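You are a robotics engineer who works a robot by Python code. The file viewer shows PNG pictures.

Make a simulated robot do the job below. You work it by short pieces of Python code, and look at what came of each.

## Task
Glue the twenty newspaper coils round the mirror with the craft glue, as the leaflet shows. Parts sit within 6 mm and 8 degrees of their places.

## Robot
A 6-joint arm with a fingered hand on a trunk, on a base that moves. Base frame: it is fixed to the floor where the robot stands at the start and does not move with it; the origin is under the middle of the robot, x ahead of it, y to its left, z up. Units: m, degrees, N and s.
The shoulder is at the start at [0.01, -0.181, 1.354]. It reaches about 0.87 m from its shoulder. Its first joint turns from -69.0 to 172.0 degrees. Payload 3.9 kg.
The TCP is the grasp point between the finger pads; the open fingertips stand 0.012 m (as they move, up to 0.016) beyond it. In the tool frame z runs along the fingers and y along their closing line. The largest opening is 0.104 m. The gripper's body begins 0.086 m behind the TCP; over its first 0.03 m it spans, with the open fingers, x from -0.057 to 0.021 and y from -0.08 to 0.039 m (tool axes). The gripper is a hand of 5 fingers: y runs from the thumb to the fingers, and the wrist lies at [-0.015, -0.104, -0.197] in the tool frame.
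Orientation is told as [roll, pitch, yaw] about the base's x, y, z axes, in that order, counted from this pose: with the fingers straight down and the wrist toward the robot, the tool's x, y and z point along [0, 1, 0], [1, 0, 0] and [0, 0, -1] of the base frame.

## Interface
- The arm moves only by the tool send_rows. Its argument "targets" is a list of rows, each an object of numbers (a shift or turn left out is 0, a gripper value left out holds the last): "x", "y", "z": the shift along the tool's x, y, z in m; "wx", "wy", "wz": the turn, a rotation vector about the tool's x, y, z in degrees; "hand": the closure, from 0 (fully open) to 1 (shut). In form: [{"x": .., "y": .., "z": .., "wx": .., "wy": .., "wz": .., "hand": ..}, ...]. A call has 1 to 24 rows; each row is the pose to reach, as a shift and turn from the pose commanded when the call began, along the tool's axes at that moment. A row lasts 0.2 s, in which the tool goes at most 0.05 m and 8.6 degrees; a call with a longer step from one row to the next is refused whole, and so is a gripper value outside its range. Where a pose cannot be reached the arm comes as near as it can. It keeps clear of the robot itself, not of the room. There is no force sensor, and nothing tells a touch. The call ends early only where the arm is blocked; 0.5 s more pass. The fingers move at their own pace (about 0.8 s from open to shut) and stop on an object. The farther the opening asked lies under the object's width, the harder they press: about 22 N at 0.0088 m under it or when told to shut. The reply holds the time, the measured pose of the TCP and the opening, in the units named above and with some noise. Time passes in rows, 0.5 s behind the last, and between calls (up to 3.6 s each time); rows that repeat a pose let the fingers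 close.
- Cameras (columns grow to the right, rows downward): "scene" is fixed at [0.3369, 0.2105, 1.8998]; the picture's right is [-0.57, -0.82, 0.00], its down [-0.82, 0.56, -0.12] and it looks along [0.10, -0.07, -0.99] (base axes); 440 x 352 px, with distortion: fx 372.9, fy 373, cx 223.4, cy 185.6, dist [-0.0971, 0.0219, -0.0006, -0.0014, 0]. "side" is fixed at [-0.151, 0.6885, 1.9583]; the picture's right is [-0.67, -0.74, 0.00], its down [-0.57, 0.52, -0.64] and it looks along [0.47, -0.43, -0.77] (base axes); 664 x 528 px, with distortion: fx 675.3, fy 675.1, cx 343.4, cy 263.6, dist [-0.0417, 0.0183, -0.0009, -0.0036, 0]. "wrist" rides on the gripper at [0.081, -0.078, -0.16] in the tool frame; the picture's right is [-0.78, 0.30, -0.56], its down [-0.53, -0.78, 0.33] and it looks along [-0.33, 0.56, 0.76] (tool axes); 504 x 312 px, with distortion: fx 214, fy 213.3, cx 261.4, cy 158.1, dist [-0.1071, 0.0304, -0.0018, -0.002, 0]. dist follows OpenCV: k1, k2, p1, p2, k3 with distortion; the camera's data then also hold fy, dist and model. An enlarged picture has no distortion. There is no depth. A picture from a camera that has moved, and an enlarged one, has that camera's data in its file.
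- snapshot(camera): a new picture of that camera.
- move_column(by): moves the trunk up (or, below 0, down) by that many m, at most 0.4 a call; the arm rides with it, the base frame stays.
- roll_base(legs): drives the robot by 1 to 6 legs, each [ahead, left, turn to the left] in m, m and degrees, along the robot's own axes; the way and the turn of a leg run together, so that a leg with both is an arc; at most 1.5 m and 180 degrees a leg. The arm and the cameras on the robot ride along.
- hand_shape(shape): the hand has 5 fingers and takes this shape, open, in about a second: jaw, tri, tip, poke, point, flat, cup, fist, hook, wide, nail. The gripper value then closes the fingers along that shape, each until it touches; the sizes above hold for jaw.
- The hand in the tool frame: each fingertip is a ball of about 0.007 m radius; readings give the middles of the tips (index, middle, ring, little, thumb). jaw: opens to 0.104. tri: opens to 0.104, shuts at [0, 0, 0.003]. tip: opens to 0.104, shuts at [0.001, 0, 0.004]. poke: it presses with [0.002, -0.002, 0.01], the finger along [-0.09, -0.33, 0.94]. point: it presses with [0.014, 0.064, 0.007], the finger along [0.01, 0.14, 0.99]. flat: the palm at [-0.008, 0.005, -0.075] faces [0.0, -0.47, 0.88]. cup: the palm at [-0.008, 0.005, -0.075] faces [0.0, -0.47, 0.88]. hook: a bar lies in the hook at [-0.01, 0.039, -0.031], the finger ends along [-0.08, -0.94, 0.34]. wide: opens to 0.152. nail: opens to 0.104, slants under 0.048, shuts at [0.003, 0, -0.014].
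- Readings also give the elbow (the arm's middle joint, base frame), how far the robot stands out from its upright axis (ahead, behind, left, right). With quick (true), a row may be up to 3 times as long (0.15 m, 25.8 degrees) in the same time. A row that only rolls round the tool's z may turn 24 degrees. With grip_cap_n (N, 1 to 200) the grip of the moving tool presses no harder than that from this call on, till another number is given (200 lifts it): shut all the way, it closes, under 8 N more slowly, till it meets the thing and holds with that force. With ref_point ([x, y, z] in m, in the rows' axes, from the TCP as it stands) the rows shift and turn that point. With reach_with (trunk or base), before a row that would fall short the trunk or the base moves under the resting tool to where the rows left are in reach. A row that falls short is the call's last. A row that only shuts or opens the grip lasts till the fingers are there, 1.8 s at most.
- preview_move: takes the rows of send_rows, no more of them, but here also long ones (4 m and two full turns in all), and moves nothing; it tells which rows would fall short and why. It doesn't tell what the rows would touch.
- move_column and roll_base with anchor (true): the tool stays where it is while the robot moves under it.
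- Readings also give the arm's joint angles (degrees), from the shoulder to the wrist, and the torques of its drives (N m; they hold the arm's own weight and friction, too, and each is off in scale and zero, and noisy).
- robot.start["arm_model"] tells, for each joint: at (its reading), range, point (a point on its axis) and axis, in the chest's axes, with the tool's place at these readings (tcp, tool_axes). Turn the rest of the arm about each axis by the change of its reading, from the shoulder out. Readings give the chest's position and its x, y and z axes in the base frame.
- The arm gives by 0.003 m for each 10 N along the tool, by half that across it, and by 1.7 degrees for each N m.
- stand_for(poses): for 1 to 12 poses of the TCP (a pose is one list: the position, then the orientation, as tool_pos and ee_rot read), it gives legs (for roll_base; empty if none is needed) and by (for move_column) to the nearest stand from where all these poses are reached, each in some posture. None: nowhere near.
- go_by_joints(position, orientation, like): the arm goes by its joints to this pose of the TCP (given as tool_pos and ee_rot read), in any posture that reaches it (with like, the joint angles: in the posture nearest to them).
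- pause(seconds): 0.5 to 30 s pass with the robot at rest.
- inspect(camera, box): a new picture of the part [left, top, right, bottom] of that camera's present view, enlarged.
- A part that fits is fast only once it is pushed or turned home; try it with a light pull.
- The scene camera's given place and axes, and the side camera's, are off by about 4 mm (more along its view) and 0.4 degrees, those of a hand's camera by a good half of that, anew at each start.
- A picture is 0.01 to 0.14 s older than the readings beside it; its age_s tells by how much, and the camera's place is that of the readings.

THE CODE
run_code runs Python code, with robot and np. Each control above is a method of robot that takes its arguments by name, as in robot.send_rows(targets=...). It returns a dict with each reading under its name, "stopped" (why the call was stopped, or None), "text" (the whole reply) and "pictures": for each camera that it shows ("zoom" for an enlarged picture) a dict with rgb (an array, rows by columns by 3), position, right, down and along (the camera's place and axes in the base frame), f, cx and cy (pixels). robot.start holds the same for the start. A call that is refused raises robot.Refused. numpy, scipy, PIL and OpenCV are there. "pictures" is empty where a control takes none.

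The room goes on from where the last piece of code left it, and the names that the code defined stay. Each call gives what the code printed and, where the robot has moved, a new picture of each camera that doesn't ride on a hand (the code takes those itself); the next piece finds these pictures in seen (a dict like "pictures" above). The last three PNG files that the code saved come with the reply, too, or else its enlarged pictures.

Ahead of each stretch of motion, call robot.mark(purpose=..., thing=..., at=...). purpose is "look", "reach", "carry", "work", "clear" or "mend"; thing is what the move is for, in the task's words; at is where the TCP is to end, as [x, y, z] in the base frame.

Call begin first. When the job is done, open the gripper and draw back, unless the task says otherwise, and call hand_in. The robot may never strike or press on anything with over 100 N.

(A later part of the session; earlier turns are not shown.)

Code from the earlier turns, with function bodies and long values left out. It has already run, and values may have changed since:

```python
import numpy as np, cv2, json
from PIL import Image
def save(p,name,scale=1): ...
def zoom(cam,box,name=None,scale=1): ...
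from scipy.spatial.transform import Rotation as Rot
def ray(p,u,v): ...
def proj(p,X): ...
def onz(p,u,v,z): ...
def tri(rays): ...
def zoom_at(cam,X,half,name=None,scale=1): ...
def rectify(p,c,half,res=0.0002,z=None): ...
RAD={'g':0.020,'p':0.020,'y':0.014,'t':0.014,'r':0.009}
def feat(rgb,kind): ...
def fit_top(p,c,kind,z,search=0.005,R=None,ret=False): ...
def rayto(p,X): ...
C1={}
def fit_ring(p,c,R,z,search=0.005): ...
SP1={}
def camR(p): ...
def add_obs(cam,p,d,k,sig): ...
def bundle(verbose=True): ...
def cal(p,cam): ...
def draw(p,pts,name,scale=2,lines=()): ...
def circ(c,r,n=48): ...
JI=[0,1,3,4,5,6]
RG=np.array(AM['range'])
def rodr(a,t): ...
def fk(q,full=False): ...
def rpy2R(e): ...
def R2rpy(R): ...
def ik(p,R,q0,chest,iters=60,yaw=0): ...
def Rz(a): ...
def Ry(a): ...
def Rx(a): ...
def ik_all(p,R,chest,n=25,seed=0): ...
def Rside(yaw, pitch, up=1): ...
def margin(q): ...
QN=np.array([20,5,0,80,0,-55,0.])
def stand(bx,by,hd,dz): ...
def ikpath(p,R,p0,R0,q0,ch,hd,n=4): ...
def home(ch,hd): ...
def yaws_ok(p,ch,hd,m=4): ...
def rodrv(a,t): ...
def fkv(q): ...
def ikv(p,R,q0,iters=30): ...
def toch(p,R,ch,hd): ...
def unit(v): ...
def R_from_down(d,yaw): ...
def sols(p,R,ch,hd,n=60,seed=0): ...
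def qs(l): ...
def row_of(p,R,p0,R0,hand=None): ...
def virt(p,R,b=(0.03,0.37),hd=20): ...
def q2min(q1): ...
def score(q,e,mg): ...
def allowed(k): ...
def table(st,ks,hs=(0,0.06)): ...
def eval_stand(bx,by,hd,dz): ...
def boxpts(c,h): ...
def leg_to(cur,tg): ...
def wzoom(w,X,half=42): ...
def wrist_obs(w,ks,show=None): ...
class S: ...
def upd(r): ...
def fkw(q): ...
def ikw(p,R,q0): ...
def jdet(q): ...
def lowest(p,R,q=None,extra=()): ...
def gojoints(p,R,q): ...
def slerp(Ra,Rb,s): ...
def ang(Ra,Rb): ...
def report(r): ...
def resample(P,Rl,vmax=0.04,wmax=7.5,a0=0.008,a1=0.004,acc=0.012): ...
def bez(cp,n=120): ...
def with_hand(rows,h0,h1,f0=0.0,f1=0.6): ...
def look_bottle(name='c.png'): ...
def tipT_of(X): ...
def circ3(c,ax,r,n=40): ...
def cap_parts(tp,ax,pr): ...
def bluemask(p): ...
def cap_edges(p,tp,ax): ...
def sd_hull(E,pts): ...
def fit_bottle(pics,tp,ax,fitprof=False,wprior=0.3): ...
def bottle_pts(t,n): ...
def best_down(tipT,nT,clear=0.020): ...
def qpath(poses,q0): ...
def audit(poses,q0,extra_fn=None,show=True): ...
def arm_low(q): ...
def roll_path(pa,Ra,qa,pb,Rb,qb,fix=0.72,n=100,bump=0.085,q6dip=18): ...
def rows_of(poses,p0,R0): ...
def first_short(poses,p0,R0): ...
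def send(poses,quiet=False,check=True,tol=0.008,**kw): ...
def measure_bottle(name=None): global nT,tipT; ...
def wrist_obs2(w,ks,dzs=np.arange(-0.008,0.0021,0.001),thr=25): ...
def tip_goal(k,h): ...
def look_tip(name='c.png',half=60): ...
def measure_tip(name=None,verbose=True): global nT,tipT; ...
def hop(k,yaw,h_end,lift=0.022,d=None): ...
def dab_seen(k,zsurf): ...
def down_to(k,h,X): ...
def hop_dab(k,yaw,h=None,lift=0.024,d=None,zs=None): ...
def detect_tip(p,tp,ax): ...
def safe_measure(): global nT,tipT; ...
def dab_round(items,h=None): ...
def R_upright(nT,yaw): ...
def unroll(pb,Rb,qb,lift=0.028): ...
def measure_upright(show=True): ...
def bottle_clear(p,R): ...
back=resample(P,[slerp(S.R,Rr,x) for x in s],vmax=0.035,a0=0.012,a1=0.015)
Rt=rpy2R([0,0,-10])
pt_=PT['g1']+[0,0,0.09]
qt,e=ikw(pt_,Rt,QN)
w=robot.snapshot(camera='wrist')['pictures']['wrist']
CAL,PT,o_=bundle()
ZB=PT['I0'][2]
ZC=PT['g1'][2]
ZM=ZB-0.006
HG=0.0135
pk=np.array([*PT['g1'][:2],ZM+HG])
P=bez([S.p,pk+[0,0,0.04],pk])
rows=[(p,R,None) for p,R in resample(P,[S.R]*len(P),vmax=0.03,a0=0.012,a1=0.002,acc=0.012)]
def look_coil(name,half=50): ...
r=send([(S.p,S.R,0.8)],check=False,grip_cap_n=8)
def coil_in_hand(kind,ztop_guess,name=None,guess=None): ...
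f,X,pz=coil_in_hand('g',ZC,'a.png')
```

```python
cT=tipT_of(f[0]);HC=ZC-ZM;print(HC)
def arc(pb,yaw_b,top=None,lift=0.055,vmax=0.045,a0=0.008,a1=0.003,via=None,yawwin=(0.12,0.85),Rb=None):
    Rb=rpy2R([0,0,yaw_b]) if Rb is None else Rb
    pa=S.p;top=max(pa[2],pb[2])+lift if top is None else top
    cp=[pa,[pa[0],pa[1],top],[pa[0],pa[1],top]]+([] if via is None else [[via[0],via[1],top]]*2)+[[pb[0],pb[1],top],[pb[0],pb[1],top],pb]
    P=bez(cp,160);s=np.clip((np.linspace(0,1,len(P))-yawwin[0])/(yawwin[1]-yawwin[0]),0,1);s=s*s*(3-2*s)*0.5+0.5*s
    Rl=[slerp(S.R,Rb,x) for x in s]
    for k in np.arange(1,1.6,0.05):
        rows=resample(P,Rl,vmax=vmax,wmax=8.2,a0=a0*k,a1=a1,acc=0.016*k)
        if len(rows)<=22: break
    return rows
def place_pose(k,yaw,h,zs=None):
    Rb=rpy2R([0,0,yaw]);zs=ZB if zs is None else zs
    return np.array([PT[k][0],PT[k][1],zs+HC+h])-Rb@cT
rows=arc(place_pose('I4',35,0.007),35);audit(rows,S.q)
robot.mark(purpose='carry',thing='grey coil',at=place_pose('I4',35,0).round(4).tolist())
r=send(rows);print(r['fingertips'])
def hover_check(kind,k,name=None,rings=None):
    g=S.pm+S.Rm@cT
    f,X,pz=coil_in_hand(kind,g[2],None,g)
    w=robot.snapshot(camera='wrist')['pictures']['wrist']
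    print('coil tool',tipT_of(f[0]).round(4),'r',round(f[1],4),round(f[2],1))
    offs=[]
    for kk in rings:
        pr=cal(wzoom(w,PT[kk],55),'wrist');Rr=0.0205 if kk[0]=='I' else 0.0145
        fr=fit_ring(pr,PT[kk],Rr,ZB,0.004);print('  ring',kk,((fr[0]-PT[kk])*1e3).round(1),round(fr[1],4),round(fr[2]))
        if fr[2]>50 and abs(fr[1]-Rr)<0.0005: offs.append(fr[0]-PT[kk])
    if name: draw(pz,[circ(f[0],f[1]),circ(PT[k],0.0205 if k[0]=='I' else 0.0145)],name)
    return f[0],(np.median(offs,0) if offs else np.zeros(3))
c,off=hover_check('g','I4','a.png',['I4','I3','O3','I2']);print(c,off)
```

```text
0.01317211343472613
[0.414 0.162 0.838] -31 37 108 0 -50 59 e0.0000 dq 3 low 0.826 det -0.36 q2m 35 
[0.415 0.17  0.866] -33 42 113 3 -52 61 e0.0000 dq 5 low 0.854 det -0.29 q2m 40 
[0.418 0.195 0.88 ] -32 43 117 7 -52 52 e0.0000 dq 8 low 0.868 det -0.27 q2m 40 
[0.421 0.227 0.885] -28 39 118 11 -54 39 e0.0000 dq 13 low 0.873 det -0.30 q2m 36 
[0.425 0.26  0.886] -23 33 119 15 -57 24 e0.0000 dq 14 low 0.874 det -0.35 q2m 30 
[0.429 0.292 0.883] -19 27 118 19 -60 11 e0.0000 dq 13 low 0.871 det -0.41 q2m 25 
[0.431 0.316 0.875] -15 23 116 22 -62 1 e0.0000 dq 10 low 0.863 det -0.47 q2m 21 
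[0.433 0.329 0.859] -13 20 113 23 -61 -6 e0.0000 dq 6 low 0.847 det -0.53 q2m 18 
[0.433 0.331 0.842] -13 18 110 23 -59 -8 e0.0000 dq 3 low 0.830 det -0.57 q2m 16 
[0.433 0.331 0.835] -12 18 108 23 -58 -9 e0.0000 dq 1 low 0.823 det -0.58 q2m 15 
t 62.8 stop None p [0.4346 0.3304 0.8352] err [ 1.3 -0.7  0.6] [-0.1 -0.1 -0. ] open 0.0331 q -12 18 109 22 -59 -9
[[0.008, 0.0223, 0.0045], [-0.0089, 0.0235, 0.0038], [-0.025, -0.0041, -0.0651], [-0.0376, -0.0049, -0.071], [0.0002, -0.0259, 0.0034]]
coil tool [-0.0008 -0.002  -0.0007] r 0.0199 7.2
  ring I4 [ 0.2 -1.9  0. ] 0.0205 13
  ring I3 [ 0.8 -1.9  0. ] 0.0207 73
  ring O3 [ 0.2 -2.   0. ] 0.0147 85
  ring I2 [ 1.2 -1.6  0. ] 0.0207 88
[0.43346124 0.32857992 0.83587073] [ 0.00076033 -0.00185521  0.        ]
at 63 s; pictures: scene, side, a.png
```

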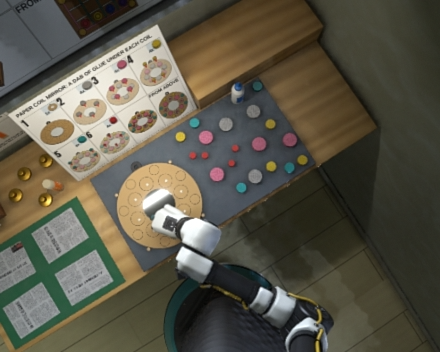

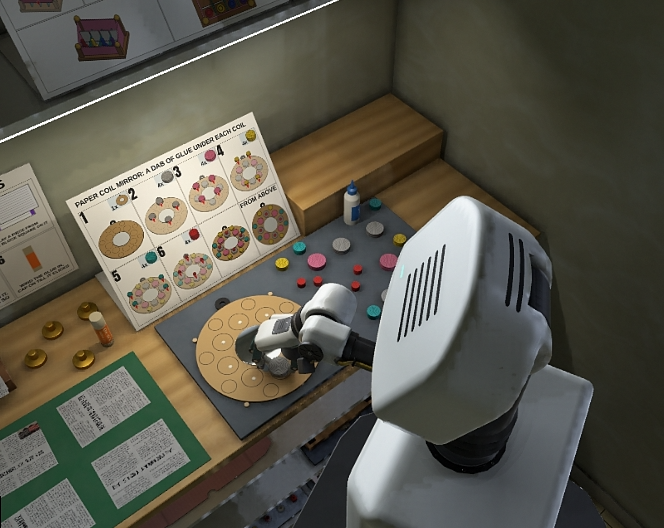

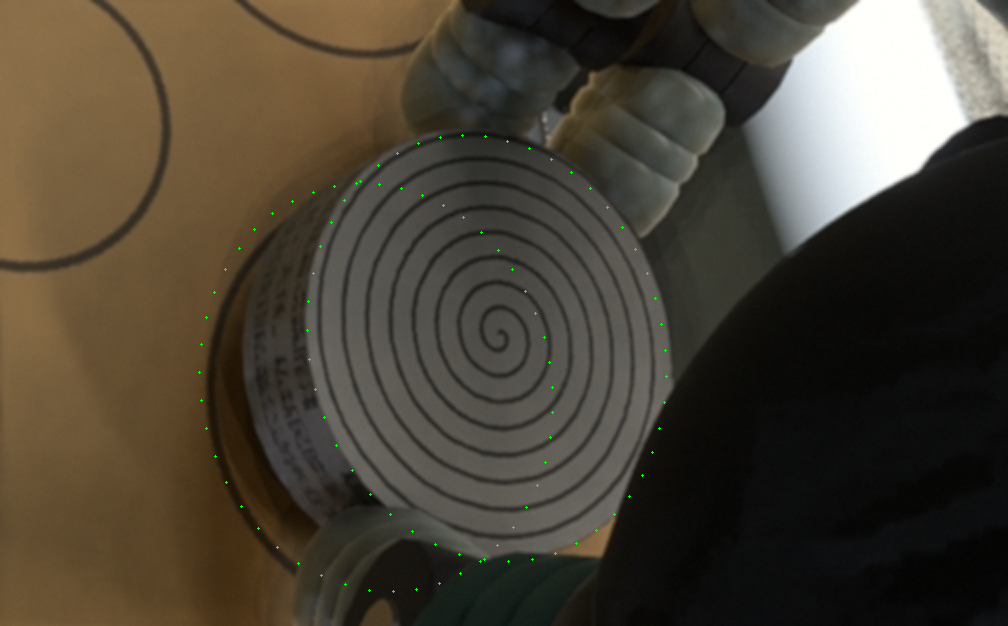

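```python
def wpic(w,X,half):
    pz=wzoom(w,X,half);q=dict(pz)
    for kk in ('position','right','down','along'): q[kk]=w[kk]
    return cal(q,'wrist')
def snapw(): return robot.snapshot(camera='wrist')['pictures']['wrist']
def rel_check(kind,rings,name=None,verbose=True):
    w=snapw();g=S.pm+S.Rm@cT
    pz=wpic(w,g,52 if kind in 'gp' else 42)
    f=fit_top(pz,g,kind,g[2],search=0.006)
    offs=[]
    for kk in rings:
        pr=wpic(w,PT[kk],55);Rr=0.0205 if kk[0]=='I' else 0.0145
        fr=fit_ring(pr,PT[kk],Rr,ZB,0.004)
        if fr[2]>45 and abs(fr[1]-Rr)<0.0005: offs.append(fr[0]-PT[kk])
    off=np.median(offs,0) if offs else np.zeros(3)
    if verbose: print('coil',f[0].round(4),'tool',tipT_of(f[0]).round(4),'r',round(f[1],4),round(f[2],1),'board off',(off*1e3).round(1),len(offs))
    if name: save(pz,name,2)
    return f[0],off,pz
c,off,pz0=rel_check('g',['I3','O3','I2'])
d=PT['I4']+off-c;d[2]=ZB+HC-c[2];print(d)
p_seat=S.p+d
robot.mark(purpose='work',thing='grey coil onto its dab',at=p_seat.round(4).tolist())
r=send([(S.p+d*[1,1,0.5],S.R,None),(S.p+d*[1,1,0.9],S.R,None),(p_seat-[0,0,0.001],S.R,None),(p_seat-[0,0,0.0015],S.R,None),(p_seat-[0,0,0.0015],S.R,None)]);print(r['fingertips'],r['joint torques'])
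c1,off1,pz1=rel_check('g',['I3','O3','I2'],'a.png')
r=send([(p_seat+[0,0,0.0005],S.R,None),(p_seat+[0,0,0.0025],S.R,None)],check=False);print(r['fingertips'],r['joint torques'])
c2,off2,pz2=rel_check('g',['I3','O3','I2'],'b.png')
```

```text
coil [0.4335 0.3285 0.8359] tool [-0.0009 -0.002  -0.0007] r 0.0199 7.3 board off [ 0.8 -1.9  0. ] 3
[ 0.00054035 -0.00188038 -0.00761101]
t 63.9 stop None p [0.4342 0.3307 0.8293] err [0.4 1.5 3.8] [ 0.  -0.4  0.1] open 0.032 q -12 17 107 22 -57 -9
[[0.008, 0.0223, 0.0045], [-0.0085, 0.0218, 0.0034], [-0.0242, -0.0037, -0.0644], [-0.0376, -0.0049, -0.071], [-0.0004, -0.0272, 0.0024]] [4.58, 5.19, 0.03, 6.53, -0.66, 0.45, -0.1]
coil [0.4328 0.3301 0.83  ] tool [ 0.0003 -0.0015 -0.0007] r 0.0198 7.2 board off [0.8 0.3 0. ] 3
t 64.6 stop None p [0.4322 0.3287 0.831 ] err [-1.6 -0.5  1.5] [-0.2 -0.   0. ] open 0.0318 q -12 18 108 23 -58 -9
[[0.008, 0.0223, 0.0045], [-0.0097, 0.0229, 0.0039], [-0.0242, -0.0037, -0.0644], [-0.0376, -0.0049, -0.071], [0.0007, -0.0257, 0.0027]] [6.17, 5.74, 0.22, 8.09, -0.72, 0.51, -0.09]
coil [0.4312 0.3278 0.8317] tool [-0.0002 -0.0013 -0.0007] r 0.0194 7.6 board off [-0.3 -1.2  0. ] 3
at 65 s; pictures: scene, side, a.png, b.png
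```

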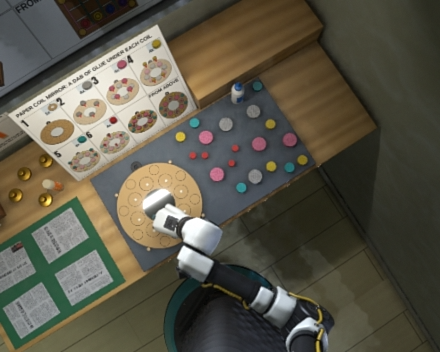

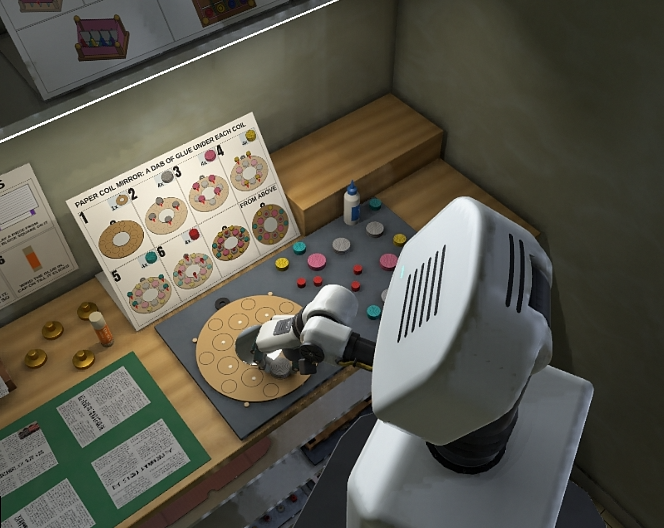

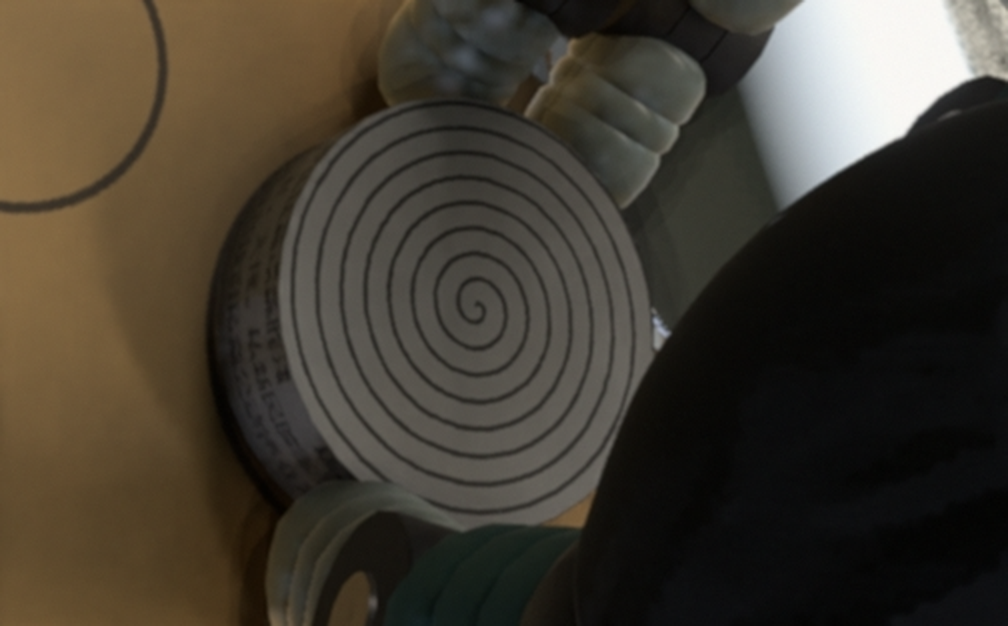

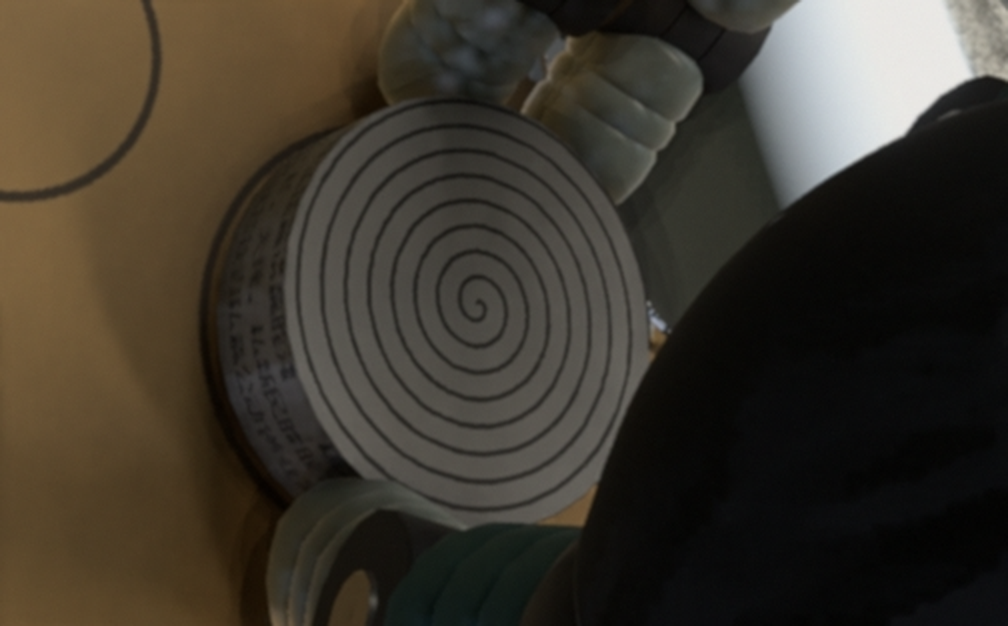

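```python
pb0=np.array([S.p[0],S.p[1],0.8265])
r=send([(pb0+[0,0,0.0015],S.R,None),(pb0,S.R,None),(pb0,S.R,None),(pb0,S.R,None)],check=False);print(r['joint torques'])
c1,off1,pz1=rel_check('g',['I3','O3','I2'],'a.png')
PLT={'I4':r['time_s']}
robot.mark(purpose='clear',thing='grey coil',at=(pb0+[0,0,0.04]).round(4).tolist())
r=send([(pb0+[0,0,0.002],S.R,0.62),(pb0+[0,0,0.002],S.R,0.48)],check=False);print(r['fingertips'])
c1,off1,pz1=rel_check('g',['I3','O3','I2'],'b.png')
```

```text
t 65.5 stop None p [0.4331 0.3295 0.8295] err [-0.7  0.3  3. ] [ 0.  -0.4  0.1] open 0.0321 q -12 17 107 22 -57 -9
[4.37, 4.13, 0.27, 6.61, -0.51, 0.4, -0.12]
coil [0.4325 0.3277 0.8302] tool [-0.0011 -0.0016 -0.0007] r 0.0198 7.3 board off [ 1.1 -1.4  0. ] 3
t 67.0 stop None p [0.4348 0.3304 0.8308] err [1.  1.2 2.3] [-0.  -0.3 -0. ] open 0.057 q -12 18 108 22 -58 -9
[[0.0097, 0.0346, 0.0041], [-0.0089, 0.0379, 0.0031], [-0.0251, -0.0081, -0.0555], [-0.0357, -0.0098, -0.0615], [-0.0005, -0.0343, 0.0028]]
coil [0.43   0.3285 0.8315] tool [ 0.0012 -0.005  -0.0007] r 0.0195 7.0 board off [ 1.  -0.2  0. ] 3
at 67 s; pictures: scene, side, a.png, b.png
```

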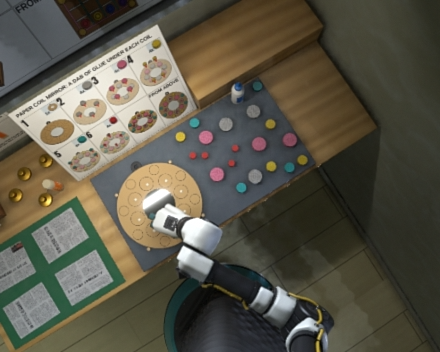

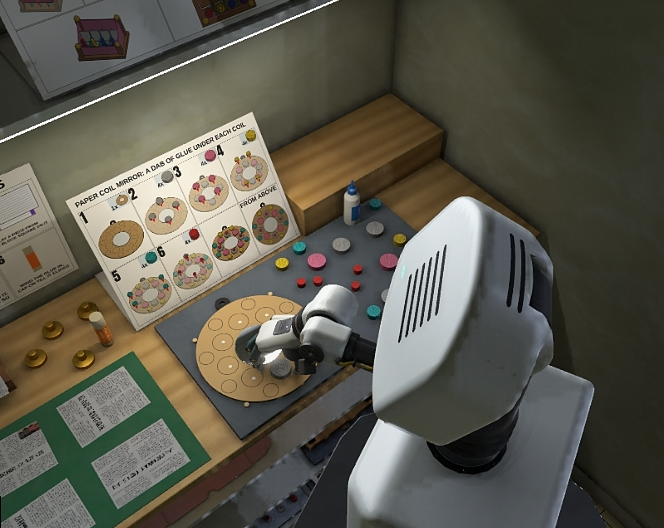

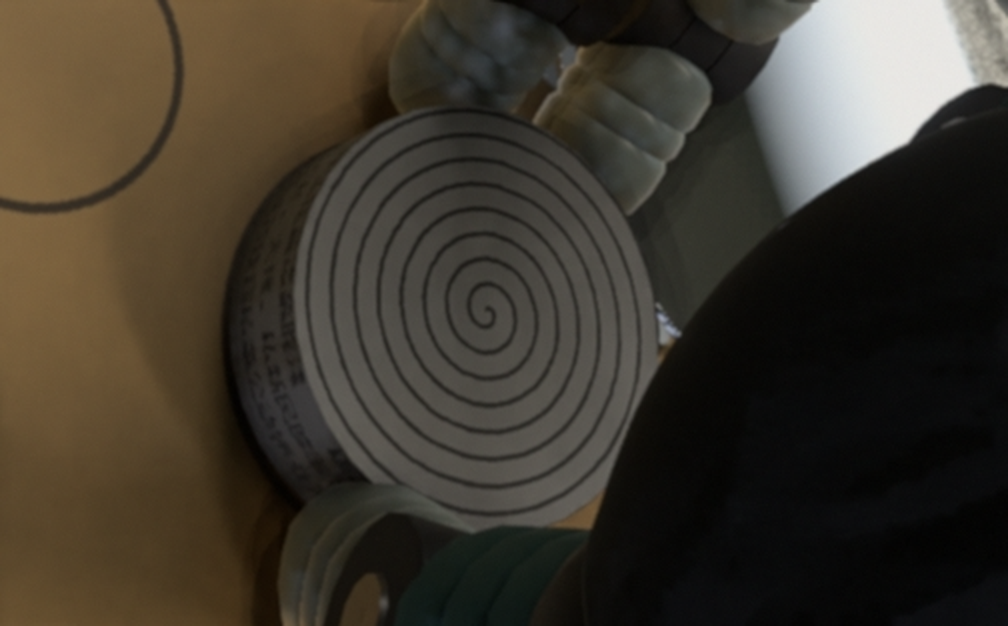

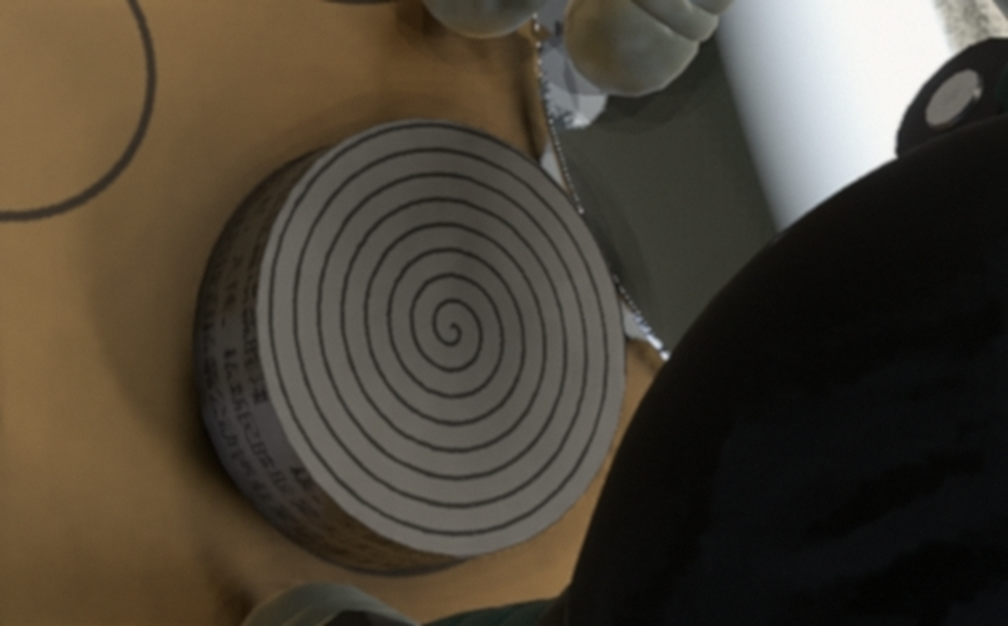

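```python
HG=0.0143
def arc2(pa,Ra,pb,Rb,top,vmax=0.048,a0=0.008,a1=0.003,via=None,yawwin=(0.12,0.85),nmax=20):
    cp=[pa,[pa[0],pa[1],top],[pa[0],pa[1],top]]+([] if via is None else [[via[0],via[1],top]]*2)+[[pb[0],pb[1],top],[pb[0],pb[1],top],pb]
    P=bez(cp,120);s=np.clip((np.linspace(0,1,len(P))-yawwin[0])/(yawwin[1]-yawwin[0]),0,1);s=s*s*(3-2*s)*0.4+0.6*s
    rv=Rot.from_matrix(Rb@Ra.T).as_rotvec();Rl=list(Rot.from_rotvec(np.outer(s,rv)).as_matrix()@Ra)
    for k in np.arange(1,2.0,0.1):
        rows=resample(P,Rl,vmax=vmax,wmax=8.3,a0=a0*k,a1=a1,acc=0.016*k)
        if len(rows)<=nmax: break
    return rows
def quality(rows,q0):
    o=qpath(rows,q0);Q=np.array([q for q,e in o]);E=np.array([e for q,e in o])
    mg=np.minimum(Q[:,JI]-RG[JI,0],RG[JI,1]-Q[:,JI]).min(1)
    sc=score(Q,E,mg).min();dq=np.abs(np.diff(np.vstack([q0,Q]),axis=0)).max()
    return dict(n=len(rows),sc=round(float(sc),1),det=round(float(max(jdet(q)[0] for q in Q)),2),dq=int(dq),q2=int(Q[:,1].max()),bot=round(float(min(bottle_clear(*x[:2]) for x in rows)),3)),Q[-1]
def YR(y): return rpy2R([0,0,y])
def pickp(k): return np.array([PT[k][0],PT[k][1],ZM+HG])
def placep(k,h=0): return np.array([PT[k][0],PT[k][1],ZB+HG+h])
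def tryseq(pa,ya,qa,k,ys,spot,yps,**kw):
    for y in ys:
        a,q1=quality(arc2(pa,YR(ya),pickp(k),YR(y),0.885,**kw),qa)
        print(k,y,a)
        if a['sc']<0: continue
        for yp in yps:
            b,q2=quality(arc2(pickp(k),YR(y),placep(spot),YR(yp),0.885,**kw),q1);print('     ->',spot,yp,b)
tryseq(S.p,35,S.q,'g2',[-70,-60,-50],'I6',[-10])
tryseq(S.p,35,S.q,'g2',[75,85],'I2',[50],yawwin=(0.1,0.55))
q6_,_=ikw(placep('I6'),YR(-10),QN)
tryseq(placep('I6'),-10,q6_,'g4',[-55,-45,-30],'I0',[-40])
q0_,_=ikw(placep('I0'),YR(-40),QN)
tryseq(placep('I0'),-40,q0_,'g3',[-60,-40,-20,0,20],'I2',[50])
```

```text
g2 -70 {'n': 18, 'sc': 27.9, 'det': -0.38, 'dq': 10, 'q2': 42, 'bot': 0.178}
     -> I6 -10 {'n': 12, 'sc': 31.7, 'det': -0.44, 'dq': 10, 'q2': 42, 'bot': 0.169}
g2 -60 {'n': 16, 'sc': 27.8, 'det': -0.34, 'dq': 11, 'q2': 46, 'bot': 0.172}
     -> I6 -10 {'n': 11, 'sc': 31.7, 'det': -0.38, 'dq': 11, 'q2': 46, 'bot': 0.166}
g2 -50 {'n': 15, 'sc': 27.6, 'det': -0.28, 'dq': 12, 'q2': 51, 'bot': 0.166}
     -> I6 -10 {'n': 10, 'sc': 31.7, 'det': -0.33, 'dq': 13, 'q2': 50, 'bot': 0.165}
g2 75 {'n': 12, 'sc': 29.4, 'det': -0.22, 'dq': 20, 'q2': 75, 'bot': 0.178}
     -> I2 50 {'n': 13, 'sc': 17.8, 'det': -0.15, 'dq': 23, 'q2': 76, 'bot': 0.181}
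g2 85 {'n': 13, 'sc': 31.0, 'det': -0.33, 'dq': 16, 'q2': 69, 'bot': 0.179}
     -> I2 50 {'n': 13, 'sc': 23.2, 'det': -0.2, 'dq': 23, 'q2': 73, 'bot': 0.187}
g4 -55 {'n': 12, 'sc': 11.8, 'det': -0.29, 'dq': 11, 'q2': 44, 'bot': 0.005}
     -> I0 -40 {'n': 13, 'sc': 16.7, 'det': -0.39, 'dq': 12, 'q2': 42, 'bot': -0.004}
g4 -45 {'n': 12, 'sc': 15.0, 'det': -0.3, 'dq': 10, 'q2': 46, 'bot': -0.001}
     -> I0 -40 {'n': 13, 'sc': 19.4, 'det': -0.38, 'dq': 11, 'q2': 44, 'bot': -0.007}
g4 -30 {'n': 12, 'sc': 16.8, 'det': -0.27, 'dq': 9, 'q2': 49, 'bot': -0.003}
     -> I0 -40 {'n': 13, 'sc': 21.0, 'det': -0.33, 'dq': 11, 'q2': 47, 'bot': -0.008}
g3 -60 {'n': 11, 'sc': 19.4, 'det': -0.58, 'dq': 7, 'q2': 33, 'bot': 0.003}
     -> I2 50 {'n': 18, 'sc': 23.0, 'det': -0.64, 'dq': 9, 'q2': 35, 'bot': 0.004}
g3 -40 {'n': 11, 'sc': 25.1, 'det': -0.55, 'dq': 6, 'q2': 37, 'bot': 0.006}
     -> I2 50 {'n': 16, 'sc': 28.1, 'det': -0.58, 'dq': 9, 'q2': 39, 'bot': 0.006}
g3 -20 {'n': 11, 'sc': 25.3, 'det': -0.46, 'dq': 8, 'q2': 41, 'bot': 0.022}
     -> I2 50 {'n': 14, 'sc': 27.8, 'det': -0.49, 'dq': 8, 'q2': 44, 'bot': 0.022}
g3 0 {'n': 11, 'sc': 22.9, 'det': -0.39, 'dq': 13, 'q2': 46, 'bot': 0.015}
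     -> I2 50 {'n': 13, 'sc': 24.5, 'det': -0.42, 'dq': 9, 'q2': 47, 'bot': 0.018}
g3 20 {'n': 12, 'sc': 15.5, 'det': -0.24, 'dq': 19, 'q2': 49, 'bot': 0.015}
     -> I2 50 {'n': 13, 'sc': 20.7, 'det': -0.33, 'dq': 12, 'q2': 50, 'bot': 0.019}
at 67 s; pictures: none, as the robot has not moved
```

```python
HP=np.array([[0.009,0.035,0.004,.008],[-0.009,0.036,0.004,.008],[0,-0.036,0.003,.008],[0.011,0.042,-0.015,.009],[-0.009,0.05,-0.014,.009],[0,-0.042,-0.015,.01],[0.087,-0.089,-0.172,.018],[-0.043,0.02,-0.04,.009],[-0.047,0.02,-0.078,.012],[-0.035,-0.03,-0.12,.022],[0.012,0.044,-0.04,.011],[-0.008,0.057,-0.04,.011],[0.011,0.022,-0.08,.013],[-0.01,0.03,-0.085,.013],[0,-0.05,-0.06,.02],[-0.015,-0.06,-0.14,.033],[-0.015,-0.104,-0.197,.04]])
CCLOSE={'g':0.80,'p':0.80,'y':0.92,'t':0.92,'r':1.0}
COPEN={'g':0.47,'p':0.47,'y':0.60,'t':0.60,'r':0.69}
def go_pick(k,yaw,top=0.885,name=None,pre=(),**kw):
    global cT
    pk=pickp(k)+S.bias
    pa,Ra=(pre[-1][0],pre[-1][1]) if pre else (S.p,S.R)
    rows=arc2(pa,Ra,pk,YR(yaw),top,nmax=22-len(pre),a1=0.002,**kw);qq,_=quality(rows,S.q);print(k,qq)
    assert qq['sc']>3 and qq['bot']>0.006
    robot.mark(purpose='reach',thing={'g':'grey','p':'pink','y':'yellow','t':'teal','r':'red'}[k[0]]+' coil',at=pk.round(4).tolist())
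    h0=S.h if not pre else pre[-1][2]
    rows=list(pre)+with_hand(rows,h0,COPEN[k[0]],0.25,0.6)
    r=send(rows+[(pk,YR(yaw),COPEN[k[0]])])
    w=snapw();pz=wpic(w,S.pm,52 if k[0] in 'gp' else 42);f=fit_top(pz,PT[k],k[0],ZC,0.006)
    print('  before closing: coil in tool',tipT_of(f[0]).round(4),round(f[1],4),round(f[2],1))
    assert np.linalg.norm(tipT_of(f[0])[:2])<0.0048 and f[2]>4
    r=send([(S.p,S.R,CCLOSE[k[0]])],check=False);print('  ',r['fingertips'][:2],r['fingertips'][4])
    w=snapw();pz=wpic(w,S.pm,52 if k[0] in 'gp' else 42);f=fit_top(pz,S.pm,k[0],ZC,0.006)
    cT=tipT_of(f[0]);print('  gripped: coil in tool',cT.round(4),round(f[1],4),round(f[2],1))
    if name: draw(pz,[circ(f[0],f[1])],name,1.5)
    return r
S.bias=np.zeros(3)
def fixed_check(k,kind,zs=None,cams=('scene','side'),name=None):
    z=(ZB if zs is None else zs)+HC;rs=[];ims=[]
    for cam in cams:
        p=cal(zoom_at(cam,PT[k],36 if cam=='scene' else 55),cam)
        f=fit_top(p,PT[k],kind,z,0.008);print('  ',k,cam,'off mm',((f[0]-PT[k])[:2]*1e3).round(1),'r',round(f[1],4),round(f[2],1));rs.append(rayto(p,f[0]));ims.append(rectify(p,[*PT[k][:2],z],0.04,0.0002))
    if len(rs)==2: print('   height over board mm',round((tri(rs)[0][2]-ZB)*1e3,1))
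    if name: Image.fromarray(np.hstack(ims)).save(name)
r=go_pick('g2',-58,name='a.png')
fixed_check('I4','g',name='b.png')
```

```text
g2 {'n': 16, 'sc': 27.7, 'det': -0.32, 'dq': 11, 'q2': 47, 'bot': 0.175}
t 70.9 stop None p [0.4144 0.0481 0.8228] err [-1.6  0.7 -0.6] [-0.1  0.1  0. ] open 0.0552 q -25 40 96 -1 -71 98
  before closing: coil in tool [0.0008 0.0018 0.0005] 0.0201 11.1
t 72.3 stop None p [0.4143 0.0481 0.8228] err [-1.7  0.7 -0.6] [-0.1  0.1  0. ] open 0.0327 q -25 40 96 -1 -71 98
   [[0.0086, 0.0232, 0.0049], [-0.0089, 0.0228, 0.0045]] [0.0004, -0.0248, 0.0023]
  gripped: coil in tool [0.0004 0.0011 0.0005] 0.02 8.9
   I4 scene off mm [-1.4 -0. ] r 0.0198 12.0
   I4 side off mm [-1.4  0.4] r 0.0197 10.5
   height over board mm 12.6
at 72 s; pictures: scene, side, a.png, b.png
```

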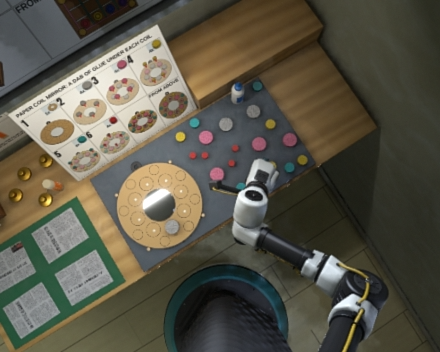

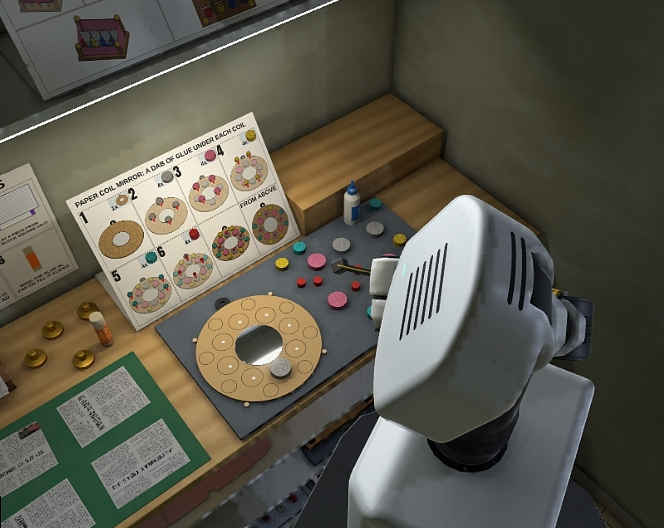

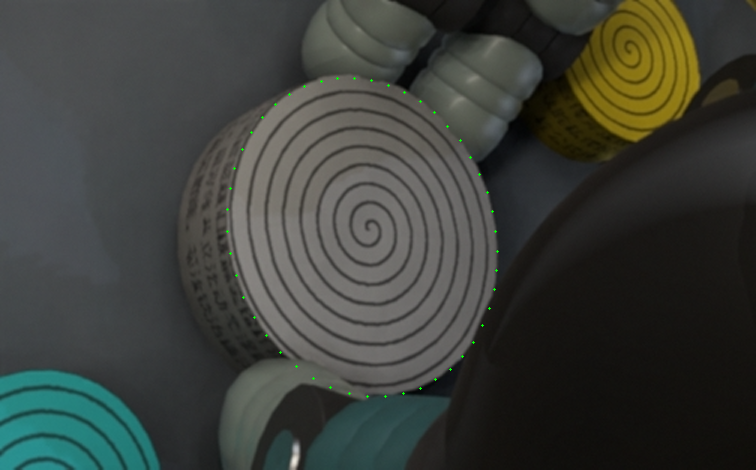

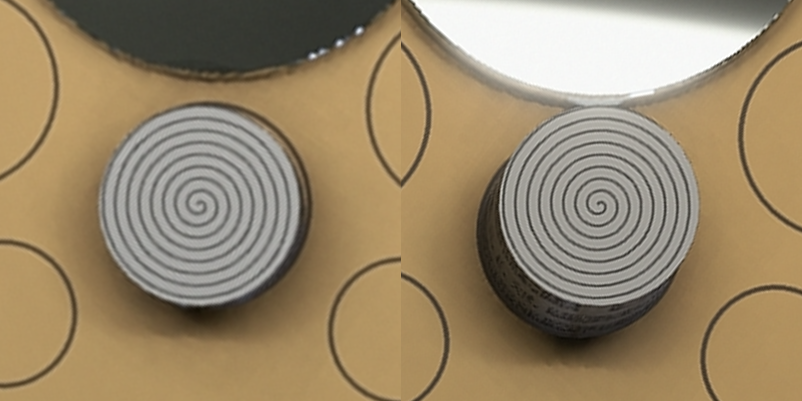

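```python
HC=0.0126;ZM=ZC-HC;HG=0.0138
NAMES={'g':'grey','p':'pink','y':'yellow','t':'teal','r':'red'}
def go_place(kind,k,yaw,rings,top=0.885,zs=None,target=None,name=None,press=0.002,bias=(0,0),**kw):
    zs=ZB if zs is None else zs;tg=PT[k] if target is None else target
    Rb=YR(yaw);ps_=np.array([tg[0]+bias[0],tg[1]+bias[1],zs+HC])-Rb@cT
    rows=arc2(S.p,S.R,ps_+[0,0,0.0015],Rb,top,nmax=21,a1=0.003,**kw);qq,_=quality(rows,S.q);print(k,qq)
    assert qq['sc']>3 and qq['bot']>0.006
    robot.mark(purpose='carry',thing=NAMES[kind]+' coil',at=ps_.round(4).tolist())
    r=send(rows+[(ps_-[0,0,press*0.4],Rb),(ps_-[0,0,press],Rb),(ps_-[0,0,press],Rb)]);print('  torques',r['joint torques'])
    c,off,pz=rel_check(kind,rings,None)
    print('  coil minus place mm',((c-off-tg)[:2]*1e3).round(1))
    if name: save(pz,name,1.5)
    S.seat=ps_;PLT[k if kind!='r' else 'r'+k]=r['time_s']
    return (c-off-tg)[:2]
def release_rows(kind,h=None):
    h=COPEN[kind]+0.03 if h is None else h
    p=np.array([S.p[0],S.p[1],S.seat[2]]);return [(p,S.R,h)]
e=go_place('g','I6',-5,['I7','O6','I0','I5'],name='a.png')
```

```text
I6 {'n': 11, 'sc': 35.1, 'det': -0.35, 'dq': 12, 'q2': 47, 'bot': 0.175}
t 75.3 stop None p [0.5028 0.2509 0.8276] err [ 0.1 -0.4  1.4] [ 0.2 -0.1 -0.1] open 0.0324 q -5 19 95 -1 -57 35
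  torques [5.97, 5.0, 0.32, 6.52, -0.75, 0.32, -0.07]
coil [0.5043 0.2512 0.8271] tool [0.0004 0.0015 0.0005] r 0.0203 8.2 board off [ 1.2 -0.7  0. ] 3
  coil minus place mm [-0.7  0.2]
at 75 s; pictures: scene, side, a.png
```

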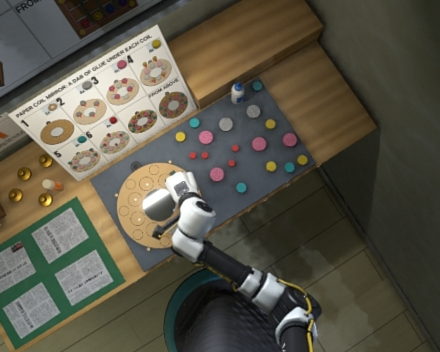

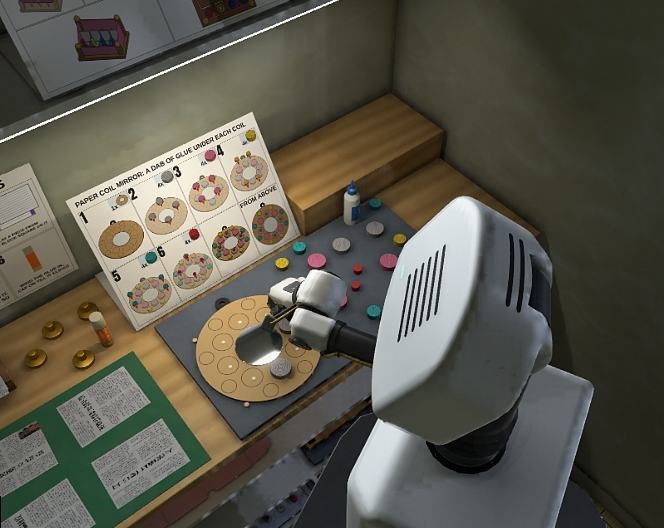

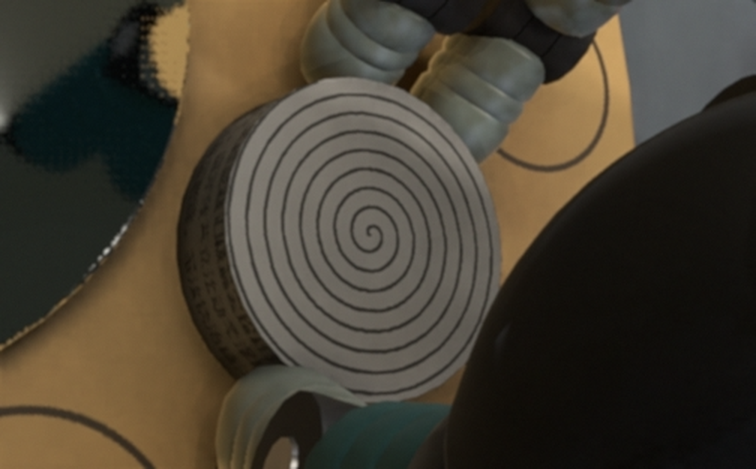

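```python
def release(kind,h=None):
    h=COPEN[kind]+0.03 if h is None else h
    p=np.array([S.p[0],S.p[1],S.seat[2]])
    robot.mark(purpose='clear',thing=NAMES[kind]+' coil',at=(p+[0,0,0.04]).round(4).tolist())
    return [(p,S.R,S.h),(p,S.R,h)]
print(quality(arc2(S.p,S.R,pickp('g4'),YR(-52),0.885,via=(0.52,-0.02)),S.q)[0])
qg4,_=ikw(pickp('g4'),YR(-52),QN)
print(quality(arc2(pickp('g4'),YR(-52),placep('I0'),YR(-42),0.885,via=(0.50,0.0)),qg4)[0])
r=go_pick('g4',-52,name='a.png',pre=release('g'),via=(0.52,-0.02))
fixed_check('I6','g')
e=go_place('g','I0',-42,['I1','O0','O1','I2'],name='b.png',via=(0.50,0.0))
```

```text
{'n': 13, 'sc': 13.9, 'det': -0.32, 'dq': 10, 'q2': 52, 'bot': 0.02}
{'n': 13, 'sc': 18.7, 'det': -0.4, 'dq': 16, 'q2': 47, 'bot': 0.02}
g4 {'n': 13, 'sc': 13.9, 'det': -0.32, 'dq': 10, 'q2': 52, 'bot': 0.02}
t 80.3 stop None p [ 0.5807 -0.0617  0.8224] err [ 0.8  0.2 -1.1] [ 0.   0.1 -0.1] open 0.0538 q 19 40 39 6 -45 62
  before closing: coil in tool [-0.0012 -0.      0.0001] 0.0201 9.7
t 81.6 stop None p [ 0.5806 -0.0618  0.8228] err [ 0.7  0.1 -0.7] [ 0.   0.1 -0.1] open 0.0336 q 19 40 39 6 -45 62
   [[0.0086, 0.0231, 0.0042], [-0.0087, 0.0235, 0.0036]] [0.0007, -0.026, 0.0032]
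  gripped: coil in tool [-0.001  -0.0003  0.0005] 0.0199 6.9
   I6 scene off mm [-1.1  0.7] r 0.0199 12.1
   I6 side off mm [-0.9  0.7] r 0.0199 10.6
   height over board mm 12.8
I0 {'n': 13, 'sc': 19.5, 'det': -0.41, 'dq': 16, 'q2': 48, 'bot': 0.02}
t 85.0 stop None p [0.5809 0.3237 0.8287] err [-0.8  1.   2.5] [ 0.1 -0.1  0.1] open 0.0327 q 20 3 63 -32 -69 71
  torques [12.18, 0.91, 0.29, 7.17, -0.81, 0.07, -0.08]
coil [0.5812 0.3241 0.8282] tool [ 0.0005 -0.      0.0005] r 0.0197 9.0 board off [-0.  -0.9  0. ] 3
  coil minus place mm [0.4 2.9]
at 85 s; pictures: scene, side, a.png, b.png
```

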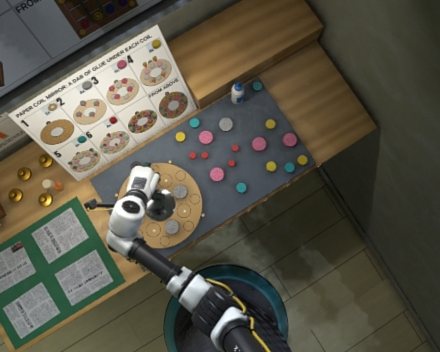

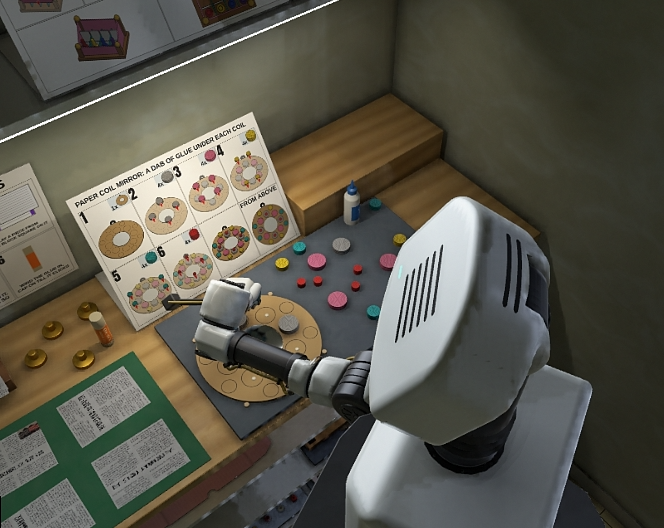

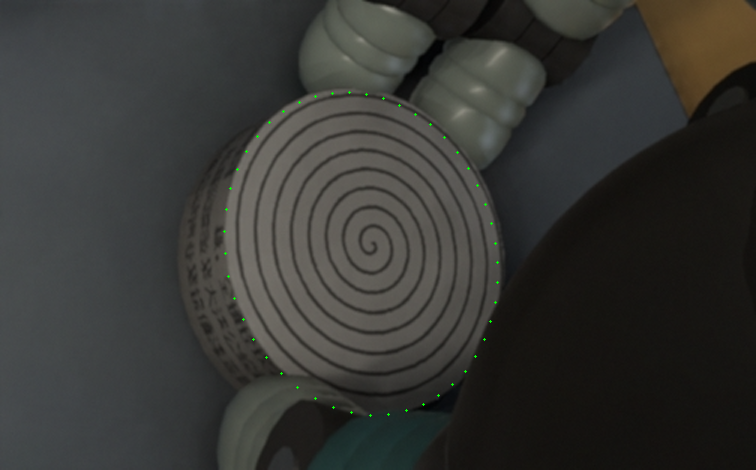

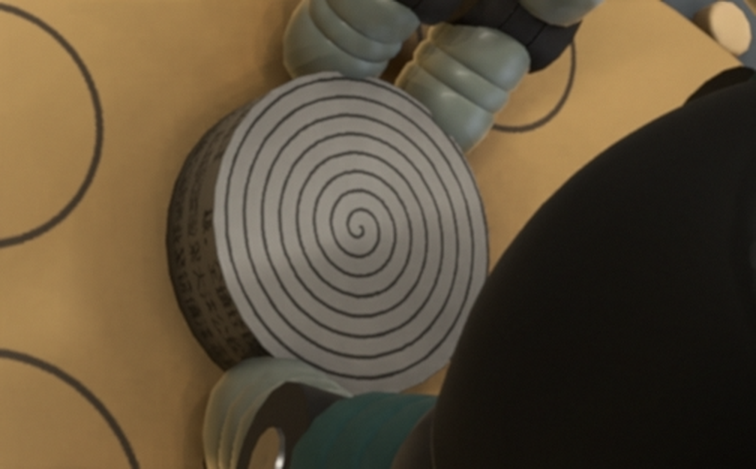

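```python
BIAS=(0.0008,-0.001)
r=go_pick('g3',-15,name='a.png',pre=release('g'))
e=go_place('g','I2',50,['O1','O2','I3','I1'],name='b.png',bias=BIAS)
fixed_check('I0','g',name='c.png')
```

```text
g3 {'n': 11, 'sc': 23.9, 'det': -0.44, 'dq': 9, 'q2': 43, 'bot': 0.023}
t 89.5 stop None p [0.5954 0.0289 0.8239] err [1.3 0.4 0.4] [0. 0. 0.] open 0.0543 q 9 40 58 26 -40 26
  before closing: coil in tool [-0.0023 -0.0005  0.0016] 0.0202 10.8
t 90.8 stop None p [0.5951 0.029  0.8236] err [1.  0.5 0.1] [-0.1  0.   0. ] open 0.0348 q 9 40 58 26 -40 26
   [[0.0097, 0.0227, 0.0043], [-0.0091, 0.0237, 0.0037]] [0.0004, -0.0251, 0.0022]
  gripped: coil in tool [-0.0022  0.0004  0.0013] 0.0201 8.9
I2 {'n': 13, 'sc': 26.8, 'det': -0.47, 'dq': 8, 'q2': 45, 'bot': 0.024}
t 94.2 stop None p [0.5098 0.4006 0.8292] err [0.6 1.2 2.2] [ 0.2 -0.1 -0.1] open 0.0338 q 8 11 90 30 -65 -31
  torques [10.16, 3.65, 0.31, 7.19, -0.2, 0.45, -0.1]
coil [0.509  0.3985 0.8279] tool [-0.0008 -0.0021  0.0013] r 0.0196 7.4 board off [-0.6 -1.8  0. ] 2
  coil minus place mm [-0.6  0.9]
   I0 scene off mm [0.9 2.1] r 0.02 9.4
   I0 side off mm [-2.1  4.7] r 0.0207 1.3
   height over board mm 6.1
at 94 s; pictures: scene, side, a.png, b.png, c.png
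```

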